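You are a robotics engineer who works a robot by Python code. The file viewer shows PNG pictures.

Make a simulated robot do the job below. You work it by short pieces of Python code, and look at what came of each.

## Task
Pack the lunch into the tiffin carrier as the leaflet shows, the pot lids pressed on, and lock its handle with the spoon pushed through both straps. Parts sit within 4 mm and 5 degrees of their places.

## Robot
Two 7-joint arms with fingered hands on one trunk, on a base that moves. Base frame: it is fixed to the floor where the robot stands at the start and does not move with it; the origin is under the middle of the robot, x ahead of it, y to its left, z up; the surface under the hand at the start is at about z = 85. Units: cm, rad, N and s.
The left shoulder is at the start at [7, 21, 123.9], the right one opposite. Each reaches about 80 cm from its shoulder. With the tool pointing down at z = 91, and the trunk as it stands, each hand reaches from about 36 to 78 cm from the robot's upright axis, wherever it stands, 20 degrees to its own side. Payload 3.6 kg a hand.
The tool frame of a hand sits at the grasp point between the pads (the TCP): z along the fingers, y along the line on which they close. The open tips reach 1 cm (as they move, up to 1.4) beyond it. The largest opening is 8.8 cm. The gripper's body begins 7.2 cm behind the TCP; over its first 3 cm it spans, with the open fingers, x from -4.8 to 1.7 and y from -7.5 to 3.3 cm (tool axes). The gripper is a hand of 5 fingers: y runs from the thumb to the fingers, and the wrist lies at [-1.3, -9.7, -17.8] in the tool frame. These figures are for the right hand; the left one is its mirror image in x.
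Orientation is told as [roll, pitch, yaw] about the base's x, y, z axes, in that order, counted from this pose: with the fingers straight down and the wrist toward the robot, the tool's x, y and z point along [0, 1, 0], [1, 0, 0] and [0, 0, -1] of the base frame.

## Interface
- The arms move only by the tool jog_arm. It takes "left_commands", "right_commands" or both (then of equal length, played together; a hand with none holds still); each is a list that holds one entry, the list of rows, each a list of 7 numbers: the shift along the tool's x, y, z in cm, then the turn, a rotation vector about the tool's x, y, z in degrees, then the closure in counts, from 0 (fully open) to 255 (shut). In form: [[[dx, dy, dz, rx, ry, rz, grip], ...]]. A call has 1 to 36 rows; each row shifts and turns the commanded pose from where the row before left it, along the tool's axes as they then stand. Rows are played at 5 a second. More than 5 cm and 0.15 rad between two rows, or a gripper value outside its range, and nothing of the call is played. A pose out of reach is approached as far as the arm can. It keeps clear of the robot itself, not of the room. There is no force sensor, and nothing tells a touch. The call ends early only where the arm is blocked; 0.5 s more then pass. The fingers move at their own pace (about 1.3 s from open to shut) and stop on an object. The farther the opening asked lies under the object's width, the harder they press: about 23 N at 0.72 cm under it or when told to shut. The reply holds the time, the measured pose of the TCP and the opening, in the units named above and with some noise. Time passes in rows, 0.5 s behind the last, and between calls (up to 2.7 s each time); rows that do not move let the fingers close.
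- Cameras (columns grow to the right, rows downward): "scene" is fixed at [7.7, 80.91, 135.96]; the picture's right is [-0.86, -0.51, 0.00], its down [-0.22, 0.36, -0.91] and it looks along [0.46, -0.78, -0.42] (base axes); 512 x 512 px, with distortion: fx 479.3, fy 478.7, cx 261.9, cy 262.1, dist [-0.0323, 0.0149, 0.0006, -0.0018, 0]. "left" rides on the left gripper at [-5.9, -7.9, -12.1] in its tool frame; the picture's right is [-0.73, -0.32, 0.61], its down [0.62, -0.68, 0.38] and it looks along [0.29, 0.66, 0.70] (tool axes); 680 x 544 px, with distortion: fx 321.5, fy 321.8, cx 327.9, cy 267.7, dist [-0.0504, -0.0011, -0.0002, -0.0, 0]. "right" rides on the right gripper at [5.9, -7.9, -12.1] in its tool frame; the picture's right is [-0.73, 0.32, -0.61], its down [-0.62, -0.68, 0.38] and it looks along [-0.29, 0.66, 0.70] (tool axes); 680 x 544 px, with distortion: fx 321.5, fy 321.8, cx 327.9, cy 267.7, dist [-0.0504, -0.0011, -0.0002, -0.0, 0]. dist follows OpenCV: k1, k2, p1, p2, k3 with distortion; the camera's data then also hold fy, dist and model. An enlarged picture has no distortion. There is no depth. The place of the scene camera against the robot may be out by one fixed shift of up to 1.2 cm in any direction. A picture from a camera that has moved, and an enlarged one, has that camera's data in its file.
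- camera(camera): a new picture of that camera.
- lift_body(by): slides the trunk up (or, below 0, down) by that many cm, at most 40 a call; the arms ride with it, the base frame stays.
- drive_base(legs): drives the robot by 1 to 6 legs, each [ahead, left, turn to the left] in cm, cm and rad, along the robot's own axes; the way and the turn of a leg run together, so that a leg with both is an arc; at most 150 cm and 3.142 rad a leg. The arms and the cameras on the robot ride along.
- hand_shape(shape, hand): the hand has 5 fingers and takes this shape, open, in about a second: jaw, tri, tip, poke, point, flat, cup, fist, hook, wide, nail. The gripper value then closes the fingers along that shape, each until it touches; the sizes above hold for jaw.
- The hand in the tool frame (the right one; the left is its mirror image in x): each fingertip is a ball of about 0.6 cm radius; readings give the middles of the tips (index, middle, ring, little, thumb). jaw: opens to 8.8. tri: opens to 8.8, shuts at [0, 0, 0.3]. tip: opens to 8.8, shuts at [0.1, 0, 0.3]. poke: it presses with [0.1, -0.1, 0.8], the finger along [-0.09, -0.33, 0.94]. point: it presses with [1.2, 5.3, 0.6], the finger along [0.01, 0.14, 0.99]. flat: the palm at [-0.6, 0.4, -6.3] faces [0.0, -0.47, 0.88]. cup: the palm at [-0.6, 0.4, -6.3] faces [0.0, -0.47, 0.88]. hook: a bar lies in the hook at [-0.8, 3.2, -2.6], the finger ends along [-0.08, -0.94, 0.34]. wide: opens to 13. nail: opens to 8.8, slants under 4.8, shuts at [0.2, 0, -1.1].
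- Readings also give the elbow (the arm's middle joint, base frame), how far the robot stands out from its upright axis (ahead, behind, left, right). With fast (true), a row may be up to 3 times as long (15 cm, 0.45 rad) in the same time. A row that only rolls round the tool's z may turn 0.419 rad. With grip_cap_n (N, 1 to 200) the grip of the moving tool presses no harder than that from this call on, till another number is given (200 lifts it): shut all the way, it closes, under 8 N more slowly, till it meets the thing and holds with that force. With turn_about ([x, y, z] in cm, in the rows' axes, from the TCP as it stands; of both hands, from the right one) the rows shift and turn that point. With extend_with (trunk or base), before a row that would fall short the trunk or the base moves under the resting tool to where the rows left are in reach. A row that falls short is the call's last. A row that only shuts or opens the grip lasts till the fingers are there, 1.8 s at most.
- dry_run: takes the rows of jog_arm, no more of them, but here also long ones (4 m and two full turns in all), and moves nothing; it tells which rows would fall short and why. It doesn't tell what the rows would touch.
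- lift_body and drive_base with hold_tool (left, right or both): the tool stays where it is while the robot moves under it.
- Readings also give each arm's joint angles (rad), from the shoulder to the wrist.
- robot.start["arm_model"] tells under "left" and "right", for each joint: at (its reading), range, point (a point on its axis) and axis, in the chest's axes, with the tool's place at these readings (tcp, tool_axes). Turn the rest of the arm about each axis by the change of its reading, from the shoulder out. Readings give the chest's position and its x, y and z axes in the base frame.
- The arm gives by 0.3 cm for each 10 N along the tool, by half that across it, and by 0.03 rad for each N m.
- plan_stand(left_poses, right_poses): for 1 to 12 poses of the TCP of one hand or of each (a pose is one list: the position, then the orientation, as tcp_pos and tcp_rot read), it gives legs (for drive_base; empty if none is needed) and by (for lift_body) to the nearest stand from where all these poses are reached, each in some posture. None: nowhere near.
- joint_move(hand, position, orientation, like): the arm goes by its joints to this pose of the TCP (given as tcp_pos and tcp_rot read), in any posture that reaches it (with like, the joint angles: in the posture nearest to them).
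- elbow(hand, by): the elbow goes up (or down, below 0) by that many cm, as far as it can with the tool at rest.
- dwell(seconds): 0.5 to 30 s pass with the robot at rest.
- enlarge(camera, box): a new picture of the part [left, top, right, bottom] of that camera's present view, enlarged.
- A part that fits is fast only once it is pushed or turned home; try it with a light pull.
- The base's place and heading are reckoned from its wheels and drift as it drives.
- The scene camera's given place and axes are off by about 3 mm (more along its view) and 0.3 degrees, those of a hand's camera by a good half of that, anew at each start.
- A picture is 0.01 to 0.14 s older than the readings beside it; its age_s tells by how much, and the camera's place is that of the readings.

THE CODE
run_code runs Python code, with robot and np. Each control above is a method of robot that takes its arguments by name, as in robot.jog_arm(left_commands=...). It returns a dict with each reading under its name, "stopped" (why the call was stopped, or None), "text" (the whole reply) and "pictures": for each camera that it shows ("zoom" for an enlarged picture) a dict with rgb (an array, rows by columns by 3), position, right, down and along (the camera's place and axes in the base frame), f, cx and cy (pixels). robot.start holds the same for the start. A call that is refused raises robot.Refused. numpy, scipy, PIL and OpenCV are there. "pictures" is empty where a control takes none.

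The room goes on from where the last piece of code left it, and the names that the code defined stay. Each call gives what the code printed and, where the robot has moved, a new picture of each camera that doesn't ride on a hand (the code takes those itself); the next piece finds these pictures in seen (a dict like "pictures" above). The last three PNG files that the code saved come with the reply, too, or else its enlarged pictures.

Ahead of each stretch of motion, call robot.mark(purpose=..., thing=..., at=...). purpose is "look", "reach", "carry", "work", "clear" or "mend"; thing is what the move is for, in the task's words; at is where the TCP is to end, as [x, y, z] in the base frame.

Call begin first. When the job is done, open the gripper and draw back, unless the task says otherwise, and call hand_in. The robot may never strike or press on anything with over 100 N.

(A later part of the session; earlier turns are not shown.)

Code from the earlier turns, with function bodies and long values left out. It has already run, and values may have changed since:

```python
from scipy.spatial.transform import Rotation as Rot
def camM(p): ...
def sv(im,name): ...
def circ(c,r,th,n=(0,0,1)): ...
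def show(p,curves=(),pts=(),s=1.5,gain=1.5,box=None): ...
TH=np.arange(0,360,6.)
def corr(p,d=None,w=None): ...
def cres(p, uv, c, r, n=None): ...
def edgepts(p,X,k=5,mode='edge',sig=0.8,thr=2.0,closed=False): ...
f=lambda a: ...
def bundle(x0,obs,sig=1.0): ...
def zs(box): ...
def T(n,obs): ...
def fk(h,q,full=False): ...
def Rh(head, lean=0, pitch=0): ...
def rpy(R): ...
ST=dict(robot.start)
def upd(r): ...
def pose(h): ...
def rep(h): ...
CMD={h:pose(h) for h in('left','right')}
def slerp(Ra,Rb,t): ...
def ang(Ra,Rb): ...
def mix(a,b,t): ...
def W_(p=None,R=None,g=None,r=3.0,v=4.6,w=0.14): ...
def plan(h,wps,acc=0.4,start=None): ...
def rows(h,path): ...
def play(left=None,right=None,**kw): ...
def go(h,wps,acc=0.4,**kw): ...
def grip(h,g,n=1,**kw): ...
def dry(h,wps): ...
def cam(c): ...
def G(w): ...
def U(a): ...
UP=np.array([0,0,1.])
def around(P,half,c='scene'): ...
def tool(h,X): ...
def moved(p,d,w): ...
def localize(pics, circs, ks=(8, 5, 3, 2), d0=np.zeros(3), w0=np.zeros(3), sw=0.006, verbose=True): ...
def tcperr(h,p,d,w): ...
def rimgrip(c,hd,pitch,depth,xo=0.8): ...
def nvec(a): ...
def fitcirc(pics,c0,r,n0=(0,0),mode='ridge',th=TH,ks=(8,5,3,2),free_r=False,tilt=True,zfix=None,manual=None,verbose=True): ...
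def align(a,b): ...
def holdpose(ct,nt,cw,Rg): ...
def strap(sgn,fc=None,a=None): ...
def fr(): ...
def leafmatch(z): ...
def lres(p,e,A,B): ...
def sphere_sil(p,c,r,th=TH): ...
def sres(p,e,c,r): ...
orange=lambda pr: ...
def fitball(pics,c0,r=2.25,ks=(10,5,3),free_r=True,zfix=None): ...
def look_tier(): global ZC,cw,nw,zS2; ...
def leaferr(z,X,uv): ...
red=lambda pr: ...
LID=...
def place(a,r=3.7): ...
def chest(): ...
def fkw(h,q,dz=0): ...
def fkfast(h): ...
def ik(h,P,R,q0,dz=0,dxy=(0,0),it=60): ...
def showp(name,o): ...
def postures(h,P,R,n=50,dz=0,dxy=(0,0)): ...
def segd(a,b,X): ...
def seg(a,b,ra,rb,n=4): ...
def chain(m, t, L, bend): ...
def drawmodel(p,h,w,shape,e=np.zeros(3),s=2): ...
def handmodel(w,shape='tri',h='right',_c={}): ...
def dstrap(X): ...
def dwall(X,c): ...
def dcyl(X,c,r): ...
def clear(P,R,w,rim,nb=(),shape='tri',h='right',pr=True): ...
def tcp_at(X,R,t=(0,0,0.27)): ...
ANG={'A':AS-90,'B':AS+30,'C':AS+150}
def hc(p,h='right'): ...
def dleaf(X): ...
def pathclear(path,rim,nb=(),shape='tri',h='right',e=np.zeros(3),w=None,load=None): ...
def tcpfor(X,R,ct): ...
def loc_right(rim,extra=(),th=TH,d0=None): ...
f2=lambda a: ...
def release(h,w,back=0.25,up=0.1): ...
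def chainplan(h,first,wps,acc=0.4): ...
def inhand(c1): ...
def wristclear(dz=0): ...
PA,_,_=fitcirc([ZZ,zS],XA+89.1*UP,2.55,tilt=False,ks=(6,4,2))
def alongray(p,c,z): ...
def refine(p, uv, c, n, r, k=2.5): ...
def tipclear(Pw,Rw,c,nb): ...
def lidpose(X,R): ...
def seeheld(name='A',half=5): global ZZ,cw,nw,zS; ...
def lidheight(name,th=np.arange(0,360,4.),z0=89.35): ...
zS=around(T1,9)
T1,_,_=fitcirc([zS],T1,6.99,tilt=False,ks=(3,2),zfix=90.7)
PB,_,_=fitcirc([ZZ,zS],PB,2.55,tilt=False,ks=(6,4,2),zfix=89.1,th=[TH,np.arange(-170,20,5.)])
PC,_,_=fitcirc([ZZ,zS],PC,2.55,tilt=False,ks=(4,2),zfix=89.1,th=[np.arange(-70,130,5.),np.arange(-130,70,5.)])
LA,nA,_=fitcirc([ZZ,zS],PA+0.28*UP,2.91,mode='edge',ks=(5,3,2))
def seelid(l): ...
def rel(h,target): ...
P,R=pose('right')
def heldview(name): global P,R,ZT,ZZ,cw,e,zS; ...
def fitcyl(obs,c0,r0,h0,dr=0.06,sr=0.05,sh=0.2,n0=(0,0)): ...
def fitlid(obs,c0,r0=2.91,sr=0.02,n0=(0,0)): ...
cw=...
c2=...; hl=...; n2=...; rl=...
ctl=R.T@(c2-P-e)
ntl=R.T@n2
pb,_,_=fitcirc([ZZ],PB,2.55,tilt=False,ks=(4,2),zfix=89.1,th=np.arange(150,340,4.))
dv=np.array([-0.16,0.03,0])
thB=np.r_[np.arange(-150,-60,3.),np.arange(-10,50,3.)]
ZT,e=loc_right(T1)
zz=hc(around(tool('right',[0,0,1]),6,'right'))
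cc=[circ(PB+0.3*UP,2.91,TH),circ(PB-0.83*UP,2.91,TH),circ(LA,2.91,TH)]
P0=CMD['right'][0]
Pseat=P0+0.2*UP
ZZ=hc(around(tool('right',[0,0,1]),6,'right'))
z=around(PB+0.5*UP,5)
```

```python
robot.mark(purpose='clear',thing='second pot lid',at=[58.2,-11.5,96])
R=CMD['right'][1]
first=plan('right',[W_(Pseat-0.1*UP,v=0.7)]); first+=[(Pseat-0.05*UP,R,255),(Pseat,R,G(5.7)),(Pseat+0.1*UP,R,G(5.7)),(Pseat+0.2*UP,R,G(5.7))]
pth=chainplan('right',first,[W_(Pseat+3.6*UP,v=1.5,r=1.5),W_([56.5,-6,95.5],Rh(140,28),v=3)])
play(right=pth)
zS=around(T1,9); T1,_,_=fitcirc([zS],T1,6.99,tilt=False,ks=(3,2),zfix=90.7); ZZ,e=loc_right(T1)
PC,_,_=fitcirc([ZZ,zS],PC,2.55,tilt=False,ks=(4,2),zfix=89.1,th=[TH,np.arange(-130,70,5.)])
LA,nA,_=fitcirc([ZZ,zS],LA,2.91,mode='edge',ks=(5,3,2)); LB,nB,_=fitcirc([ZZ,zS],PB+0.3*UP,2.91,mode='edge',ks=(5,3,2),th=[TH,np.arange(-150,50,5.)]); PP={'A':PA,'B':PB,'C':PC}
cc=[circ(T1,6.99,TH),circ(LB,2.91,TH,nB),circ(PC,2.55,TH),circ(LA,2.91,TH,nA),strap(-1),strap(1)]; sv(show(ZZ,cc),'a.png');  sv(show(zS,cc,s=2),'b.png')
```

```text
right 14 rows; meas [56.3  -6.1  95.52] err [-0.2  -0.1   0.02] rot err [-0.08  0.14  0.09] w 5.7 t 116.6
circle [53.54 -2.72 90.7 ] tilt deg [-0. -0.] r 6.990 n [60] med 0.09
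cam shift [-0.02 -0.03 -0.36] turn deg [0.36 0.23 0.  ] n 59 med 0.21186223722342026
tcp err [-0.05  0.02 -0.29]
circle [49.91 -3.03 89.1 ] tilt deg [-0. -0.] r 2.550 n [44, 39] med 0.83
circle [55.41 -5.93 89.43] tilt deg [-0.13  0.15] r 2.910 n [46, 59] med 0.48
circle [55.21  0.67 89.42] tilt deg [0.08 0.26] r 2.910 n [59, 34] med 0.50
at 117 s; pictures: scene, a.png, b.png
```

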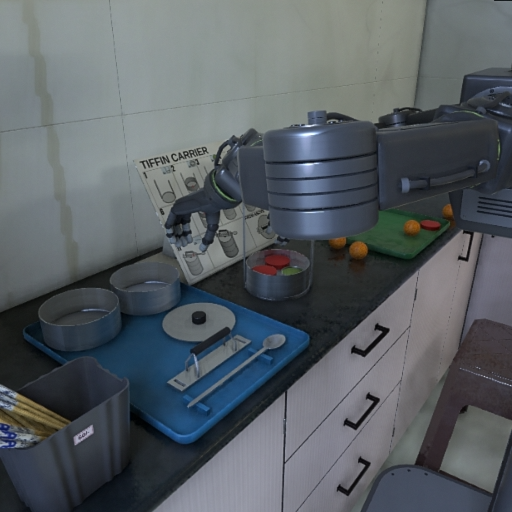

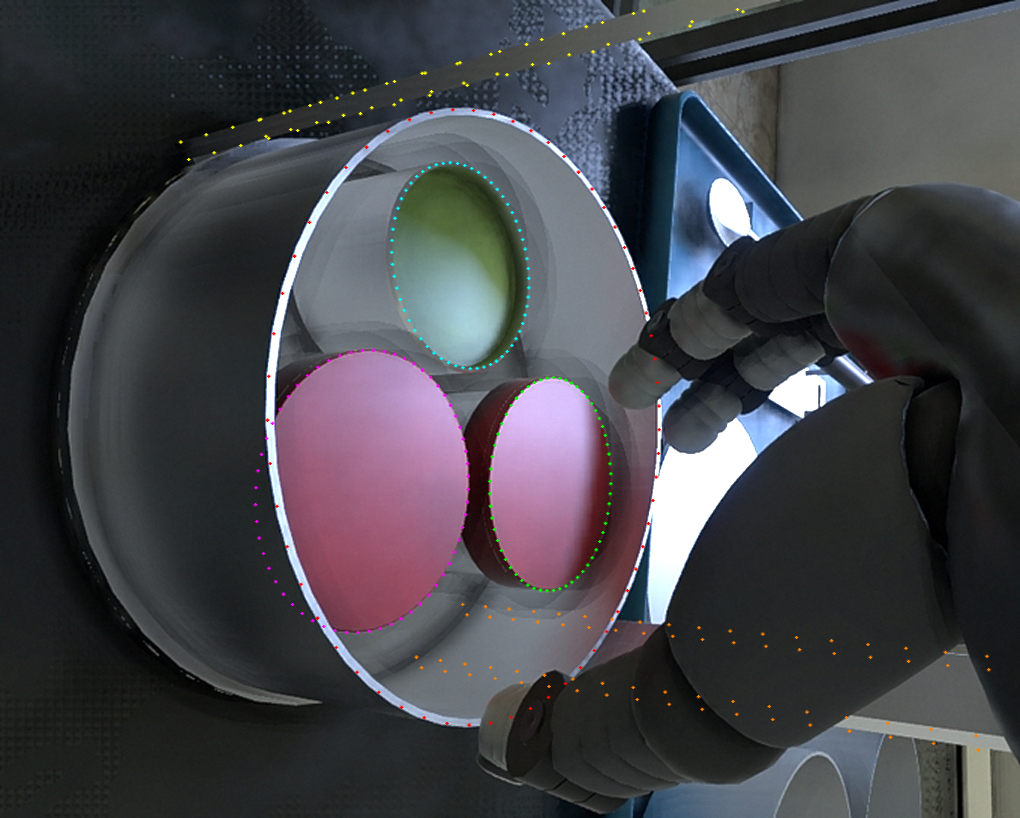

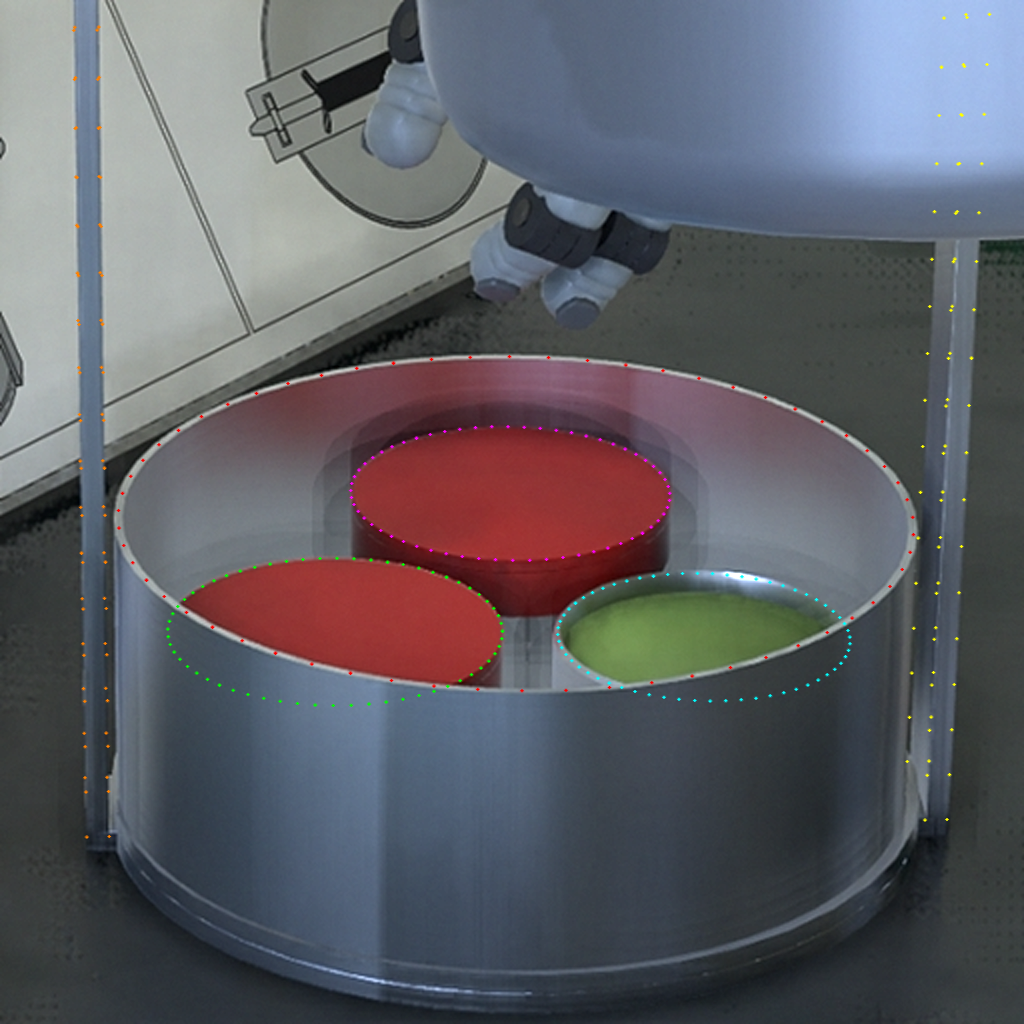

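```python
l3=LID[2][0]; Rp=Rh(65,-5,0)
robot.mark(purpose='reach',thing='third pot lid',at=list(l3))
wp=[W_([57,-15,97],Rh(120,18),r=5),W_([45,-40,98],Rh(85,3),G(7.0),r=8),W_(tcp_at(l3+4.5*UP,Rp),Rp)]
pathclear(plan('right',wp),T1); r=dry('right',wp)
if 'every row' in r['text']:
    go('right',wp); rep('right'); ZZ,c1=seelid(l3)
    sv(show(ZZ,[circ(c1,2.91,TH),circ(c1-1.15*UP,2.91,TH),tool('right',ST['right_fingertips']),[c1-0.6*UP+4.1*U(65),c1-0.6*UP-4.1*U(65)]],gain=1.8),'a.png')
```

```text
16 x 1 every row is in reach
right fingertips at the last pose, as now bent (base frame): [[33.1, -55.0, 90.8], [34.5, -55.7, 90.7], [34.4, -60.0, 95.5], [35.2, -60.5, 96.0], [30.8, -61.7, 90.8]]
right 16 rows; meas [ 32.19 -58.44  91.21] err [-0.28 -0.06  0.17] rot err [0.14 0.3  0.03] w 6.94 t 120.9
right pos [ 32.19 -58.44  91.21] rpy [ 5.33  0.   65.03] w 6.94 q [ 1.11  1.82 -1.75  1.52  2.48 -1.12 -1.85] elb [  9.24 -57.31 125.22] t 120.9
circle [ 32.83 -58.18  86.32] tilt deg [-0.  0.] r 2.910 n [47] med 0.36
at 121 s; pictures: scene, a.png
```

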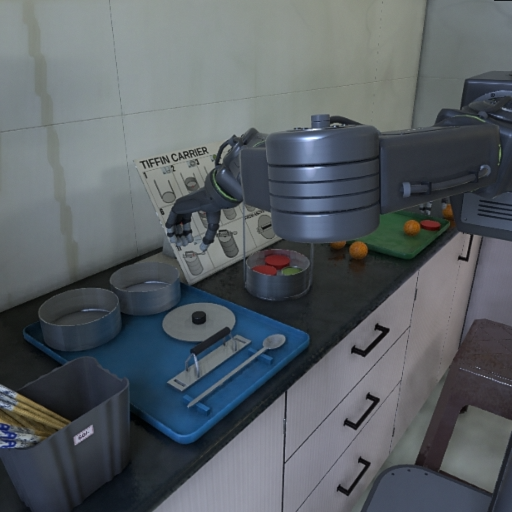

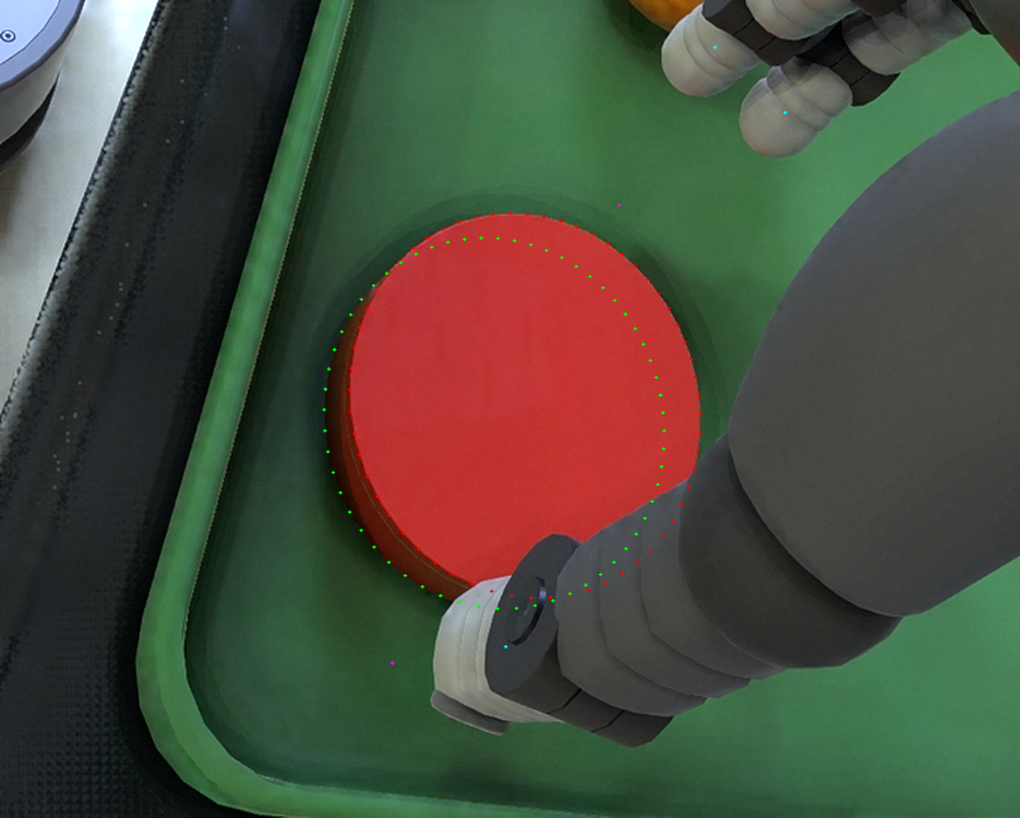

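```python
Pg=rel('right',np.r_[tcp_at(c1,Rp,(0,0,0.4))[:2],c1[2]+0.12]+0.05*U(65))
go('right',[W_(Pg+1.2*UP,v=2.5,r=0.5),W_(Pg,v=1.0)])
grip('right',255,grip_cap_n=13); print(ST['right_fingertips'])
ZZ=hc(around(tool('right',[0,0,0]),5,'right'))
sv(show(ZZ,[circ(c1,2.91,TH),circ(c1-1.15*UP,2.91,TH),tool('right',ST['right_fingertips'])],gain=1.8),'c.png')
robot.mark(purpose='carry',thing='third pot lid',at=list(PC))
RC=Rh(97,-5,0); P0=CMD['right'][0]
wp=[W_(P0+5.5*UP,v=2,r=3),W_([46,-35,97],Rh(80,-5),r=8),W_([54.8,-13,95],RC,r=4),W_([53,-5,93.3],RC,v=2.5)]
pathclear(plan('right',wp),T1,w=5.6,load=(np.array([0,0,1.1]),2.91))
go('right',wp); rep('right'); print(ST['right_fingertips']); heldview('C')
```

```text
right 4 rows; meas [ 33.08 -58.25  86.39] err [-0.08 -0.17  0.12] rot err [0.24 0.25 0.03] w 6.94 t 122.1
right 1 rows; meas [ 32.99 -58.22  86.42] err [-0.17 -0.14  0.15] rot err [0.11 0.25 0.09] w 5.51 t 123.5
[[0.84, 3.29, 0.3], [-0.79, 3.12, 0.27], [-2.1, -0.61, -4.61], [-3.06, -0.68, -5.2], [0.03, -3.6, 0.34]]
[53.73 -8.25 93.99] strap (4.41, 'palm') wall (2.96, 'thumb') nb (9, '') leaf 14.2 load: strap 2.6 wall 2.2
[53.23 -6.01 93.51] strap (4.38, 'palm') wall (1.98, 'thumb') nb (9, '') leaf 14.6 load: strap 2.4 wall 1.9
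[53.  -5.  93.3] strap (3.87, 'palm') wall (2.06, 'thumb') nb (9, '') leaf 14.8 load: strap 2.7 wall 2.2
right 19 rows; meas [52.7  -5.02 93.39] err [-0.3  -0.02  0.09] rot err [-0.12  0.03  0.  ] w 4.85 t 128.8
right pos [52.7  -5.02 93.39] rpy [ 5.04  0.11 97.  ] w 4.85 q [ 1.31  0.49 -1.6   1.57  1.84 -0.95 -0.76] elb [ 40.88 -38.91 116.04] t 128.8
[[0.77, 2.97, 0.29], [-0.75, 2.94, 0.23], [-2.06, -0.44, -5.42], [-3.04, -0.46, -5.92], [0.11, -3.3, 0.2]]
cam shift [-0.07  0.01 -0.16] turn deg [-0.08  0.16  0.  ] n 48 med 0.2601910222464937
tcp err [-0.11 -0.01 -0.18]
at 129 s; pictures: scene, c.png, a.png, b.png
```

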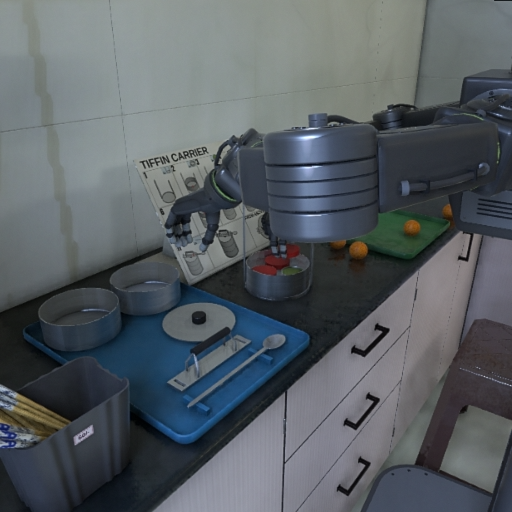

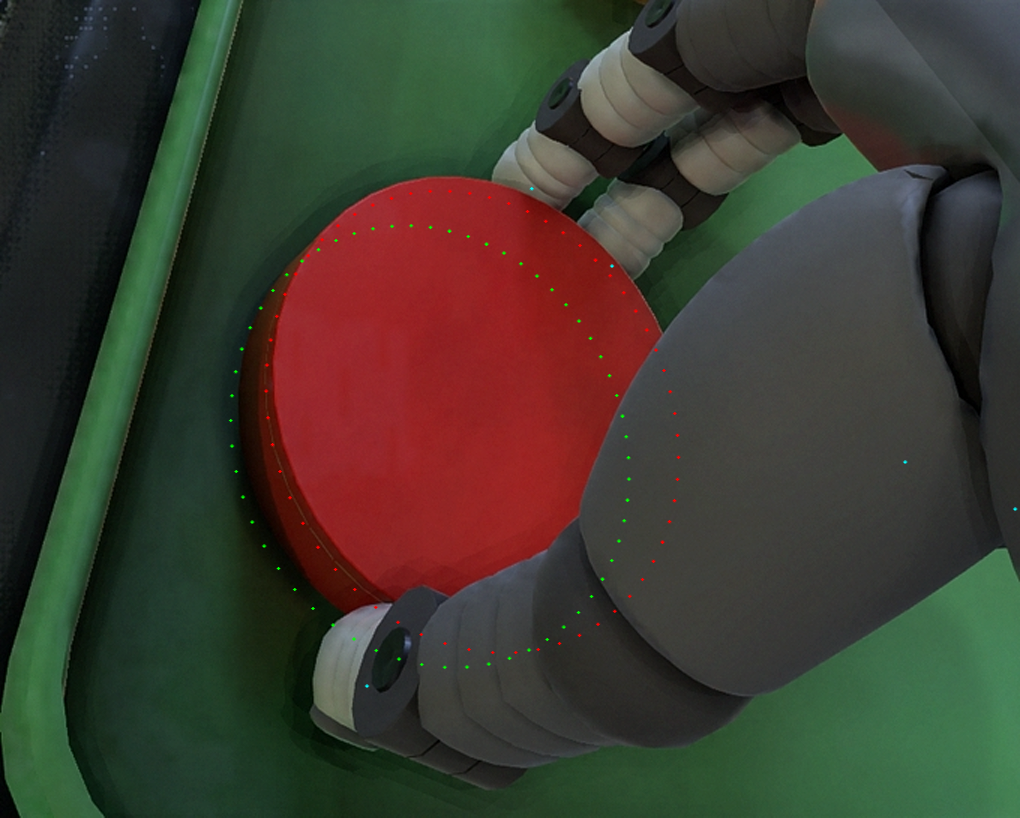

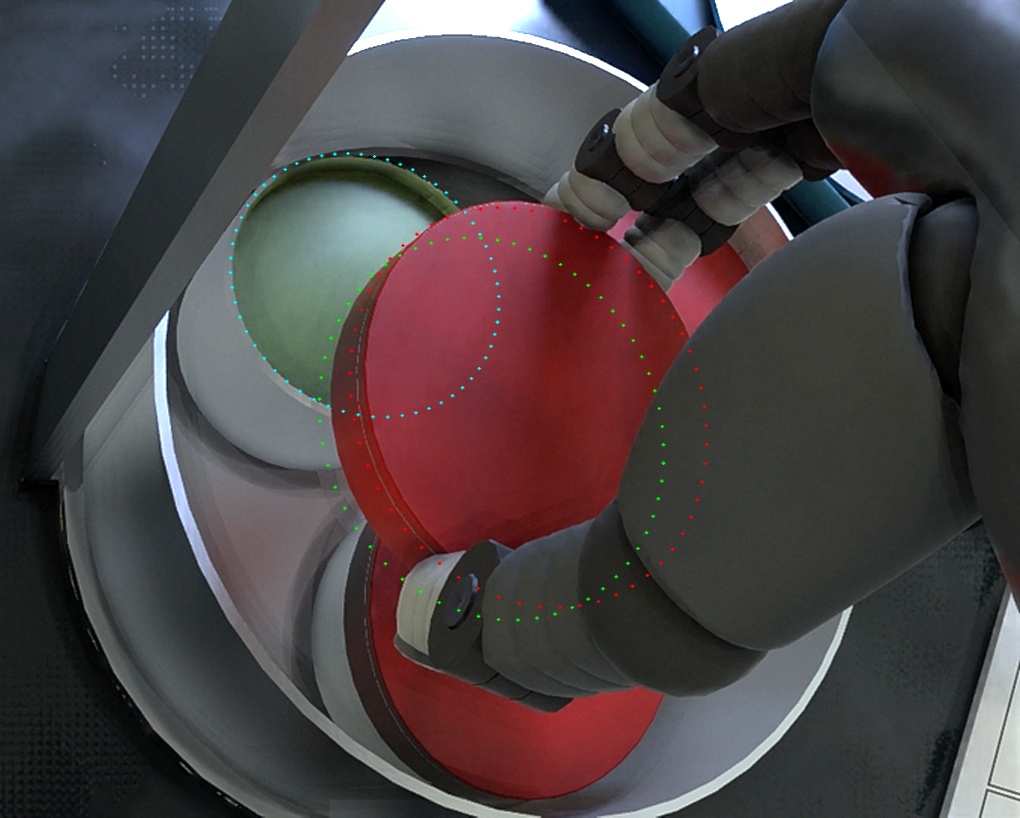

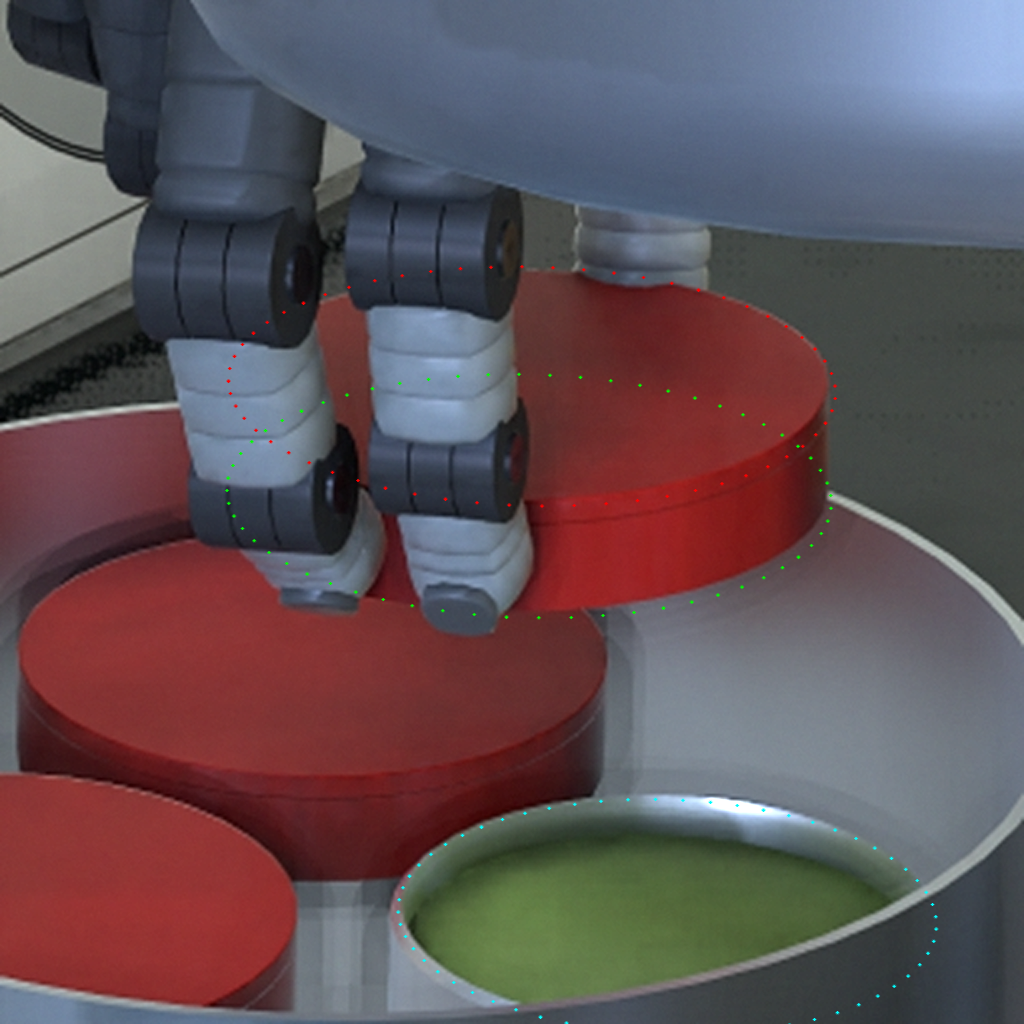

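```python
c2,n2,rl,hl=fitlid([(ZZ,f([(500,202),(450,215),(405,250),(378,300),(366,370),(376,440),(405,505),(440,550),(600,233),(650,277),(685,330)]),f([(350,310),(333,370),(333,430),(352,495),(385,548)])),(zS,f2([(530,271),(720,294),(790,328),(826,380),(800,428),(720,470),(620,494),(540,500),(335,296)]),f2([(385,598),(530,610),(620,605),(720,583),(790,547),(820,515)]))],cw)
ctl=R.T@(c2-P-e); ntl=R.T@n2; print(ctl,ntl)
for h in (94,97,100):
    Pw,Rw=holdpose(ctl,ntl,PC+0.32*UP,Rh(h,-5,0)); print(h,np.degrees(rpy(Rw)),clear(Pw,Rw,5.5,T1,[(LA,2.91),(LB,2.91)]))
Pw,Rw=holdpose(ctl,ntl,PC+1.7*UP,Rh(98,-5,0)); off=-e+np.array([0.1,0,-0.05])
go('right',[W_(Pw+off+1.6*UP,Rw,v=2,r=0.8),W_(Pw+off,v=1.0)]); seeheld('C')
z=hc(around(T1,9.5,'right')); d,w=localize([z],[(T1,6.99,'ridge',np.arange(0,360,3.)),(LA,2.91,'edge',TH)],ks=(5,3,2),d0=e,sw=0.002)
e2=tcperr('right',z,d,w); P,R=pose('right'); print(e2,'bottom-pot',P+e2+R@(ctl-1.13*ntl)-PC)
sv(show(moved(z,d,w),[circ(T1,6.99,TH),circ(LA,2.91,TH),circ(P+e2+R@ctl,2.91,TH),strap(-1)],gain=1.8),'a.png')
```

```text
cyl [52.66 -5.01 93.25] tilt [2.16 0.36] r,h [2.9  1.14] res 0.6931447748739687
cyl [52.66 -5.   93.26] tilt [2.35 0.19] r,h [2.91 1.14] res 0.7292515971353981
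[-0.07  0.03 -0.05] [ 0.05 -0.   -1.  ]
94 [ 2.69  0.21 94.  ] {'strap': (0.44, 'flange'), 'wall': (0.4, 'index'), 'nb': (1.42, 'middle')}
97 [ 2.69  0.21 97.  ] {'strap': (0.7, 'flange'), 'wall': (0.27, 'index'), 'nb': (1.6, 'middle')}
100 [  2.69   0.21 100.  ] {'strap': (0.96, 'flange'), 'wall': (0.15, 'index'), 'nb': (1.44, 'thumb')}
right 4 rows; meas [50.11 -3.19 90.91] err [ 0.06 -0.14  0.03] rot err [0.29 0.28 0.21] w 4.8 t 129.9
lid top [50.07 -3.17 90.78] bottom-pot [ 0.15 -0.14  0.55]
cam shift [-0.12  0.08 -0.17] turn deg [ 0.06 -0.15 -0.1 ] n 121 med 0.534040326062837
[-0.08  0.08 -0.15] bottom-pot [ 0.19 -0.04  0.58]
at 130 s; pictures: scene, b.png, a.png
```

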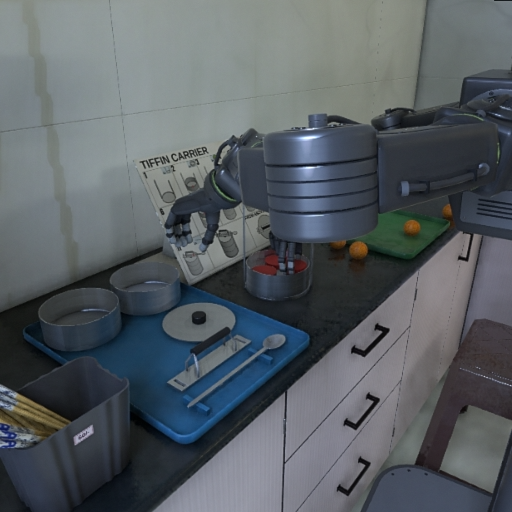

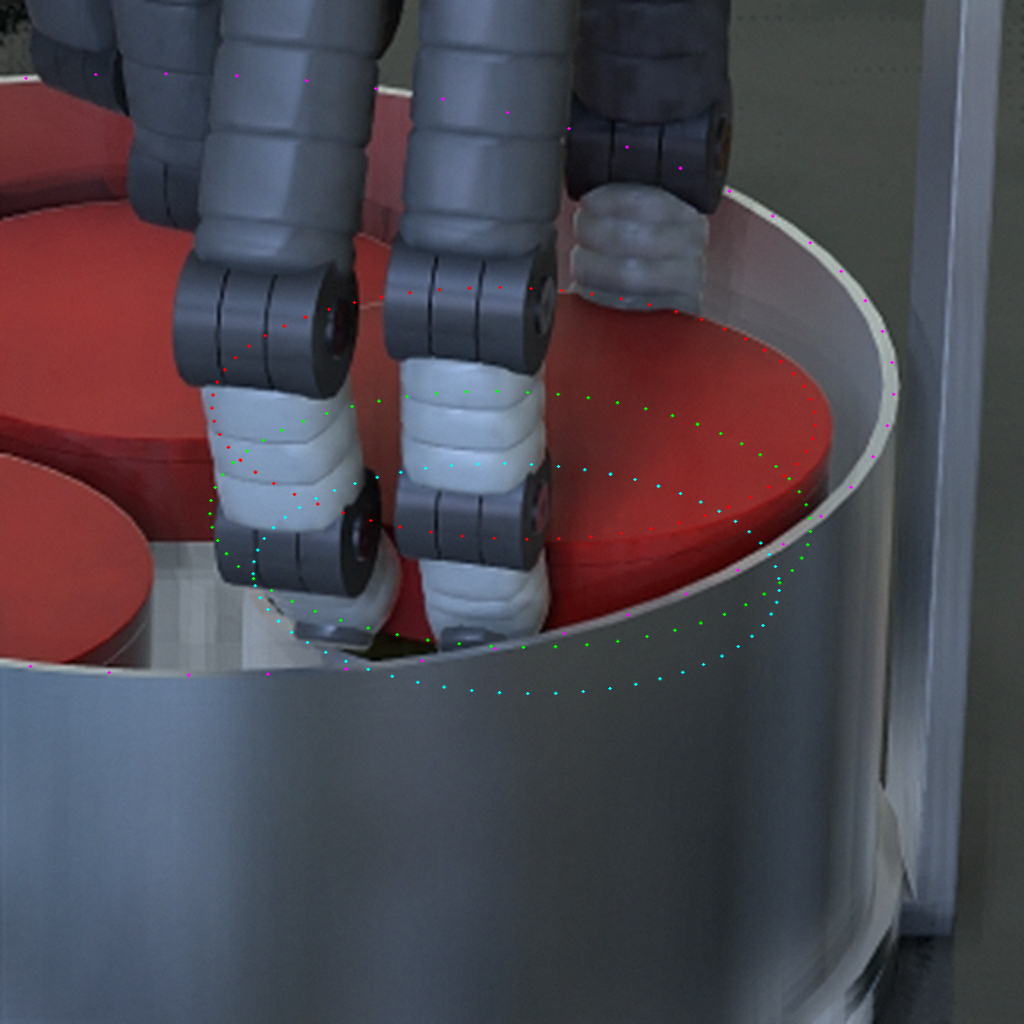

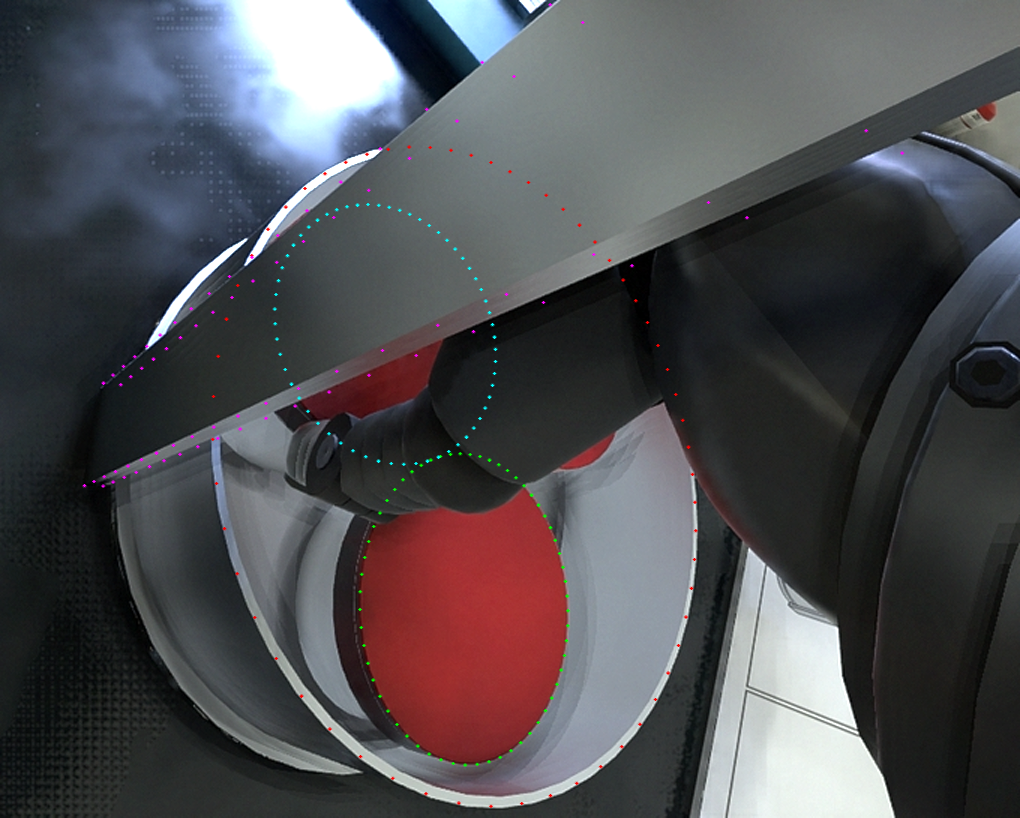

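```python
P0=CMD['right'][0]; dv=np.array([-0.02,0.14,0])
robot.mark(purpose='work',thing='third pot lid (press on)',at=list(P0+dv-2*UP))
go('right',[W_(P0+dv-0.3*UP,v=0.4,r=0.1),W_(P0+dv-1.55*UP,v=0.4)]); print(ST['right_fingertips'])
thC=np.r_[np.arange(-140,-85,3.),np.arange(-60,-45,3.)]
z,c_=lidheight('C',thC)
cc=[circ(PC+0.3*UP,2.91,TH),circ(LA,2.91,TH),circ(LB,2.91,TH)]; sv(show(z,cc,s=2),'b.png')
ZZ,e2=loc_right(T1); sv(show(ZZ,cc+[circ(PC-0.83*UP,2.91,TH)],gain=1.8),'a.png')
```

```text
right 5 rows; meas [50.03 -2.9  89.3 ] err [-0.    0.01 -0.03] rot err [-0.07  0.4   0.04] w 4.8 t 131.5
[[0.69, 2.92, 0.32], [-0.69, 2.89, 0.24], [-2.06, -0.44, -5.42], [-3.04, -0.46, -5.92], [-0.01, -3.44, 0.24]]
C lid top z 88.85 side -0.36 tilt -12.2 21 med 0.37
cam shift [-0.07  0.02 -0.26] turn deg [ 0.   -0.05  0.  ] n 33 med 0.10150416273562048
tcp err [-0.06  0.02 -0.26]
at 131 s; pictures: scene, b.png, a.png
```

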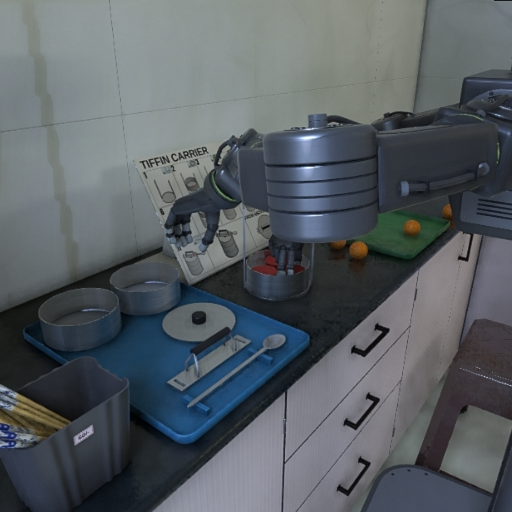

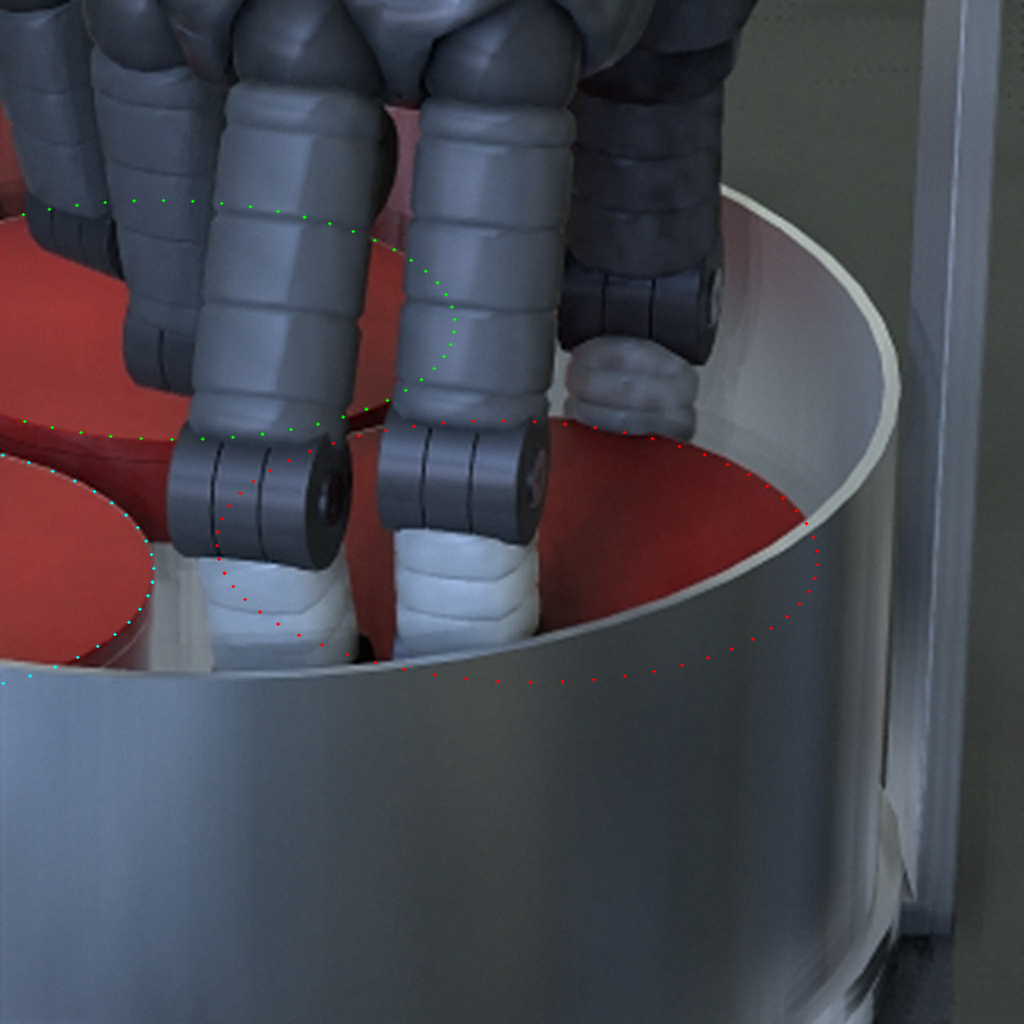

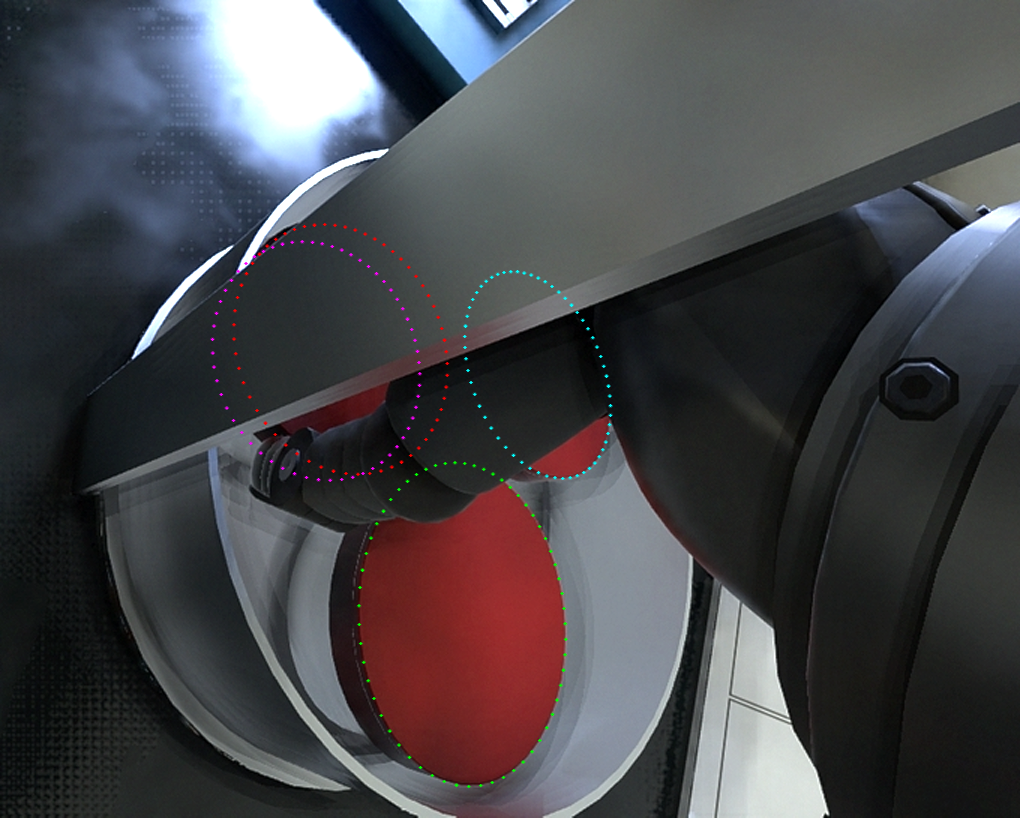

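```python
P0=CMD['right'][0]
go('right',[W_(P0-0.5*UP,v=0.35)],grip_cap_n=17)
z=around(PC+0.5*UP,5); sv(show(z,cc,s=1.5),'c.png')
Pseat=P0.copy()
go('right',[W_(Pseat+1.3*UP,v=0.6)]); print(ST['right_fingertips'])
z=around(PC+0.5*UP,5); sv(show(z,cc,s=2),'b.png'); sv(show(hc(around(tool('right',[0,0,1]),6,'right')),gain=1.8),'a.png')
```

```text
right 2 rows; meas [49.89 -2.88 89.29] err [-0.14  0.03  0.46] rot err [ 0.36  0.23 -0.02] w 4.78 t 132.4
right 4 rows; meas [49.8  -2.87 90.62] err [-0.23  0.04 -0.01] rot err [ 0.    0.29 -0.02] w 4.81 t 133.6
[[0.69, 2.92, 0.32], [-0.69, 2.89, 0.24], [-2.06, -0.44, -5.42], [-3.04, -0.46, -5.92], [0.02, -3.27, 0.21]]
at 134 s; pictures: scene, c.png, b.png, a.png
```

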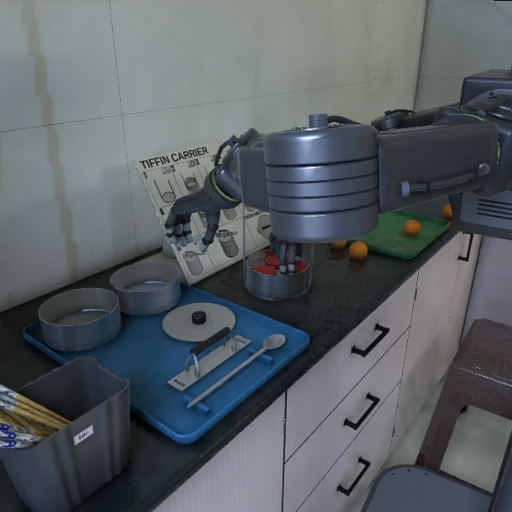

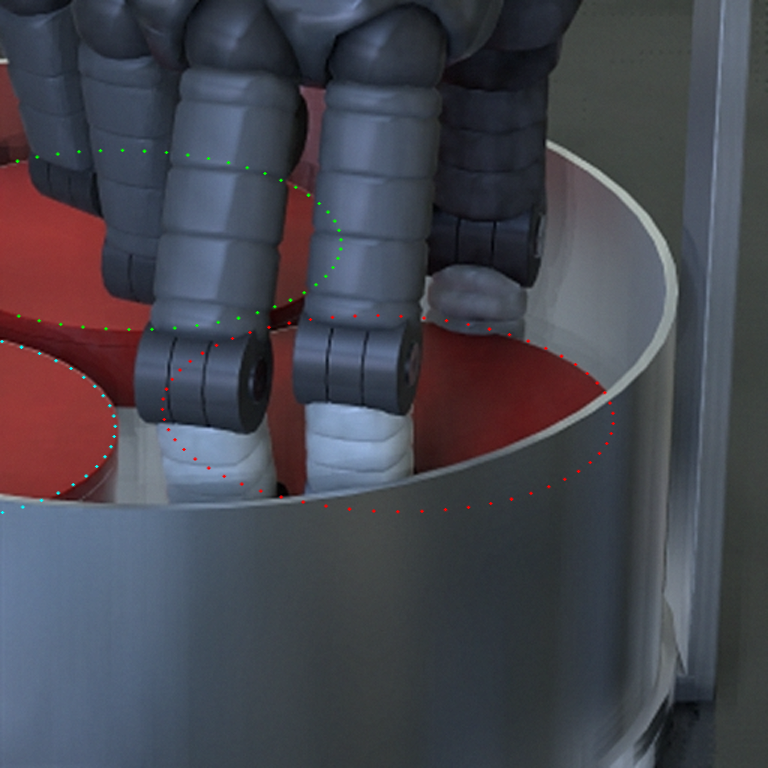

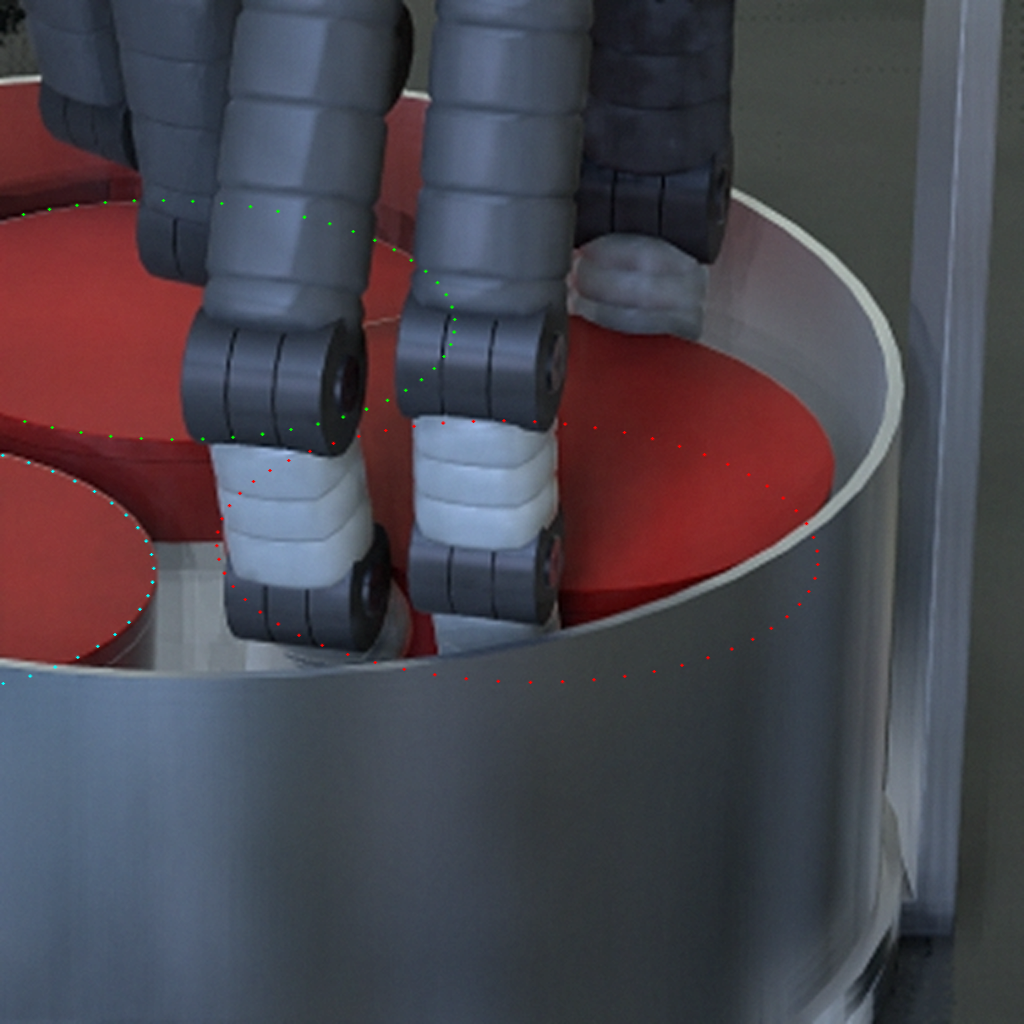

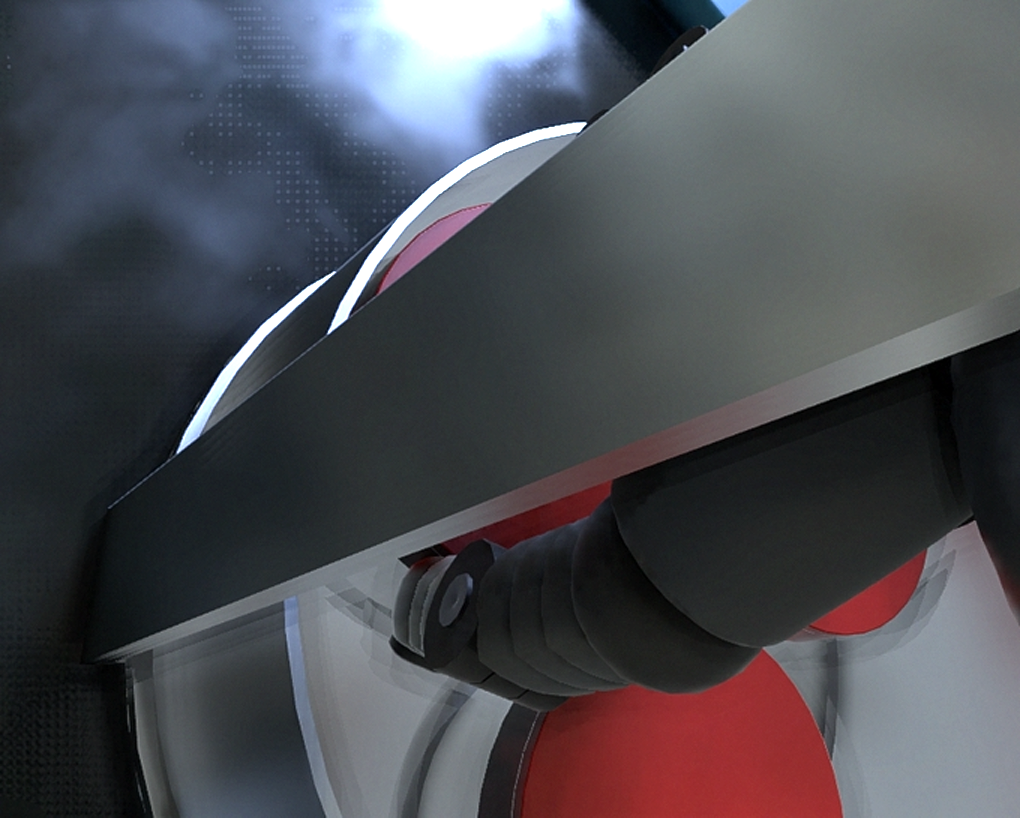

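```python
ZT,e2=loc_right(T1); zz=hc(around(PC+[0,-2.2,-2.4],2.6,'right')); z2=moved(zz,ZT['position']-zz['position'],Rot.from_matrix(camM(ZT).T@camM(zz)).as_rotvec())
pcn=PC+[-0.12,0.05,0]
im=show(z2,[circ(PC-3.2*UP,2.6,TH),circ(pcn-2.0*UP,2.6,TH),circ(PC,2.62,TH)],gain=1.0); im=np.clip((im.astype(float)-40)*3,0,255).astype(np.uint8); sv(im,'a.png')
```

```text
cam shift [-0.05 -0.03 -0.29] turn deg [ 0.31 -0.02  0.  ] n 36 med 0.13476118176635166
tcp err [-0.05  0.03 -0.25]
at 134 s; pictures: a.png
```

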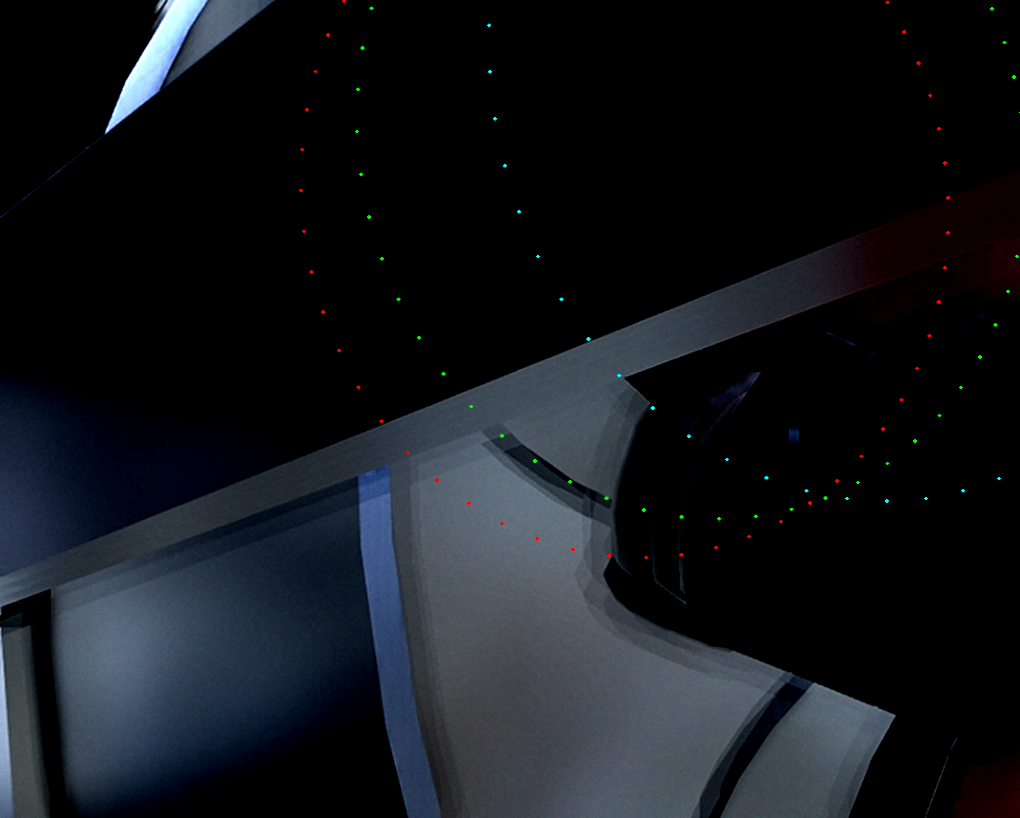

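```python
robot.mark(purpose='clear',thing='third pot lid',at=[54.8,-13,97])
R=CMD['right'][1]; Ps=Pseat+[0.08,-0.05,0]
first=plan('right',[W_(Ps-0.1*UP,v=0.7)]); yv=R[:,1]*[1,1,0]; first+=[(Ps-0.1*UP,R,255),(Ps,R,G(5.9)),(Ps+0.05*UP-0.1*yv,R,G(5.9)),(Ps+0.15*UP-0.15*yv,R,G(5.9))]
play(right=chainplan('right',first,[W_(Ps+4*UP-0.15*yv,v=1.5,r=1.5),W_([53.5,-7,96],v=3)]))
zS=around(T1,9); T1,_,_=fitcirc([zS],T1,6.99,tilt=False,ks=(3,2),zfix=90.7); ZZ,e=loc_right(T1)
LA,nA,_=fitcirc([ZZ,zS],LA,2.91,mode='edge',ks=(5,3,2)); LB,nB,_=fitcirc([ZZ,zS],LB,2.91,mode='edge',ks=(5,3,2),th=[TH,np.arange(-150,50,5.)]); LC,nC,_=fitcirc([ZZ,zS],PC+0.3*UP,2.91,mode='edge',ks=(6,3,2),th=[TH,np.arange(-130,70,5.)])
for L_,k in((LA,'A'),(LB,'B'),(LC,'C')): print(k,(L_-place(ANG[k],3.65))[:2])
cc=[circ(T1,6.99,TH),circ(LB,2.91,TH,nB),circ(LC,2.91,TH,nC),circ(LA,2.91,TH,nA),strap(-1),strap(1)]; sv(show(ZZ,cc),'a.png');  sv(show(zS,cc,s=2),'b.png')
```

```text
right 13 rows; meas [53.25 -7.06 95.87] err [-0.25 -0.06 -0.13] rot err [ 0.11  0.31 -0.02] w 5.84 t 136.6
circle [53.49 -2.73 90.7 ] tilt deg [-0. -0.] r 6.990 n [60] med 0.10
cam shift [-0.16 -0.08 -0.69] turn deg [0.67 0.02 0.  ] n 30 med 0.7248750401109072
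tcp err [-0.16  0.06 -0.59]
circle [55.29 -5.87 89.47] tilt deg [-0.19  0.03] r 2.910 n [12, 59] med 0.44
circle [55.15  0.7  89.43] tilt deg [0.28 0.66] r 2.910 n [12, 34] med 0.41
circle [49.73 -3.07 89.41] tilt deg [-1.89  0.44] r 2.910 n [32, 36] med 0.82
A [-0.22 -0.09]
B [0.03 0.17]
C [-0.12 -0.11]
at 137 s; pictures: scene, a.png, b.png
```

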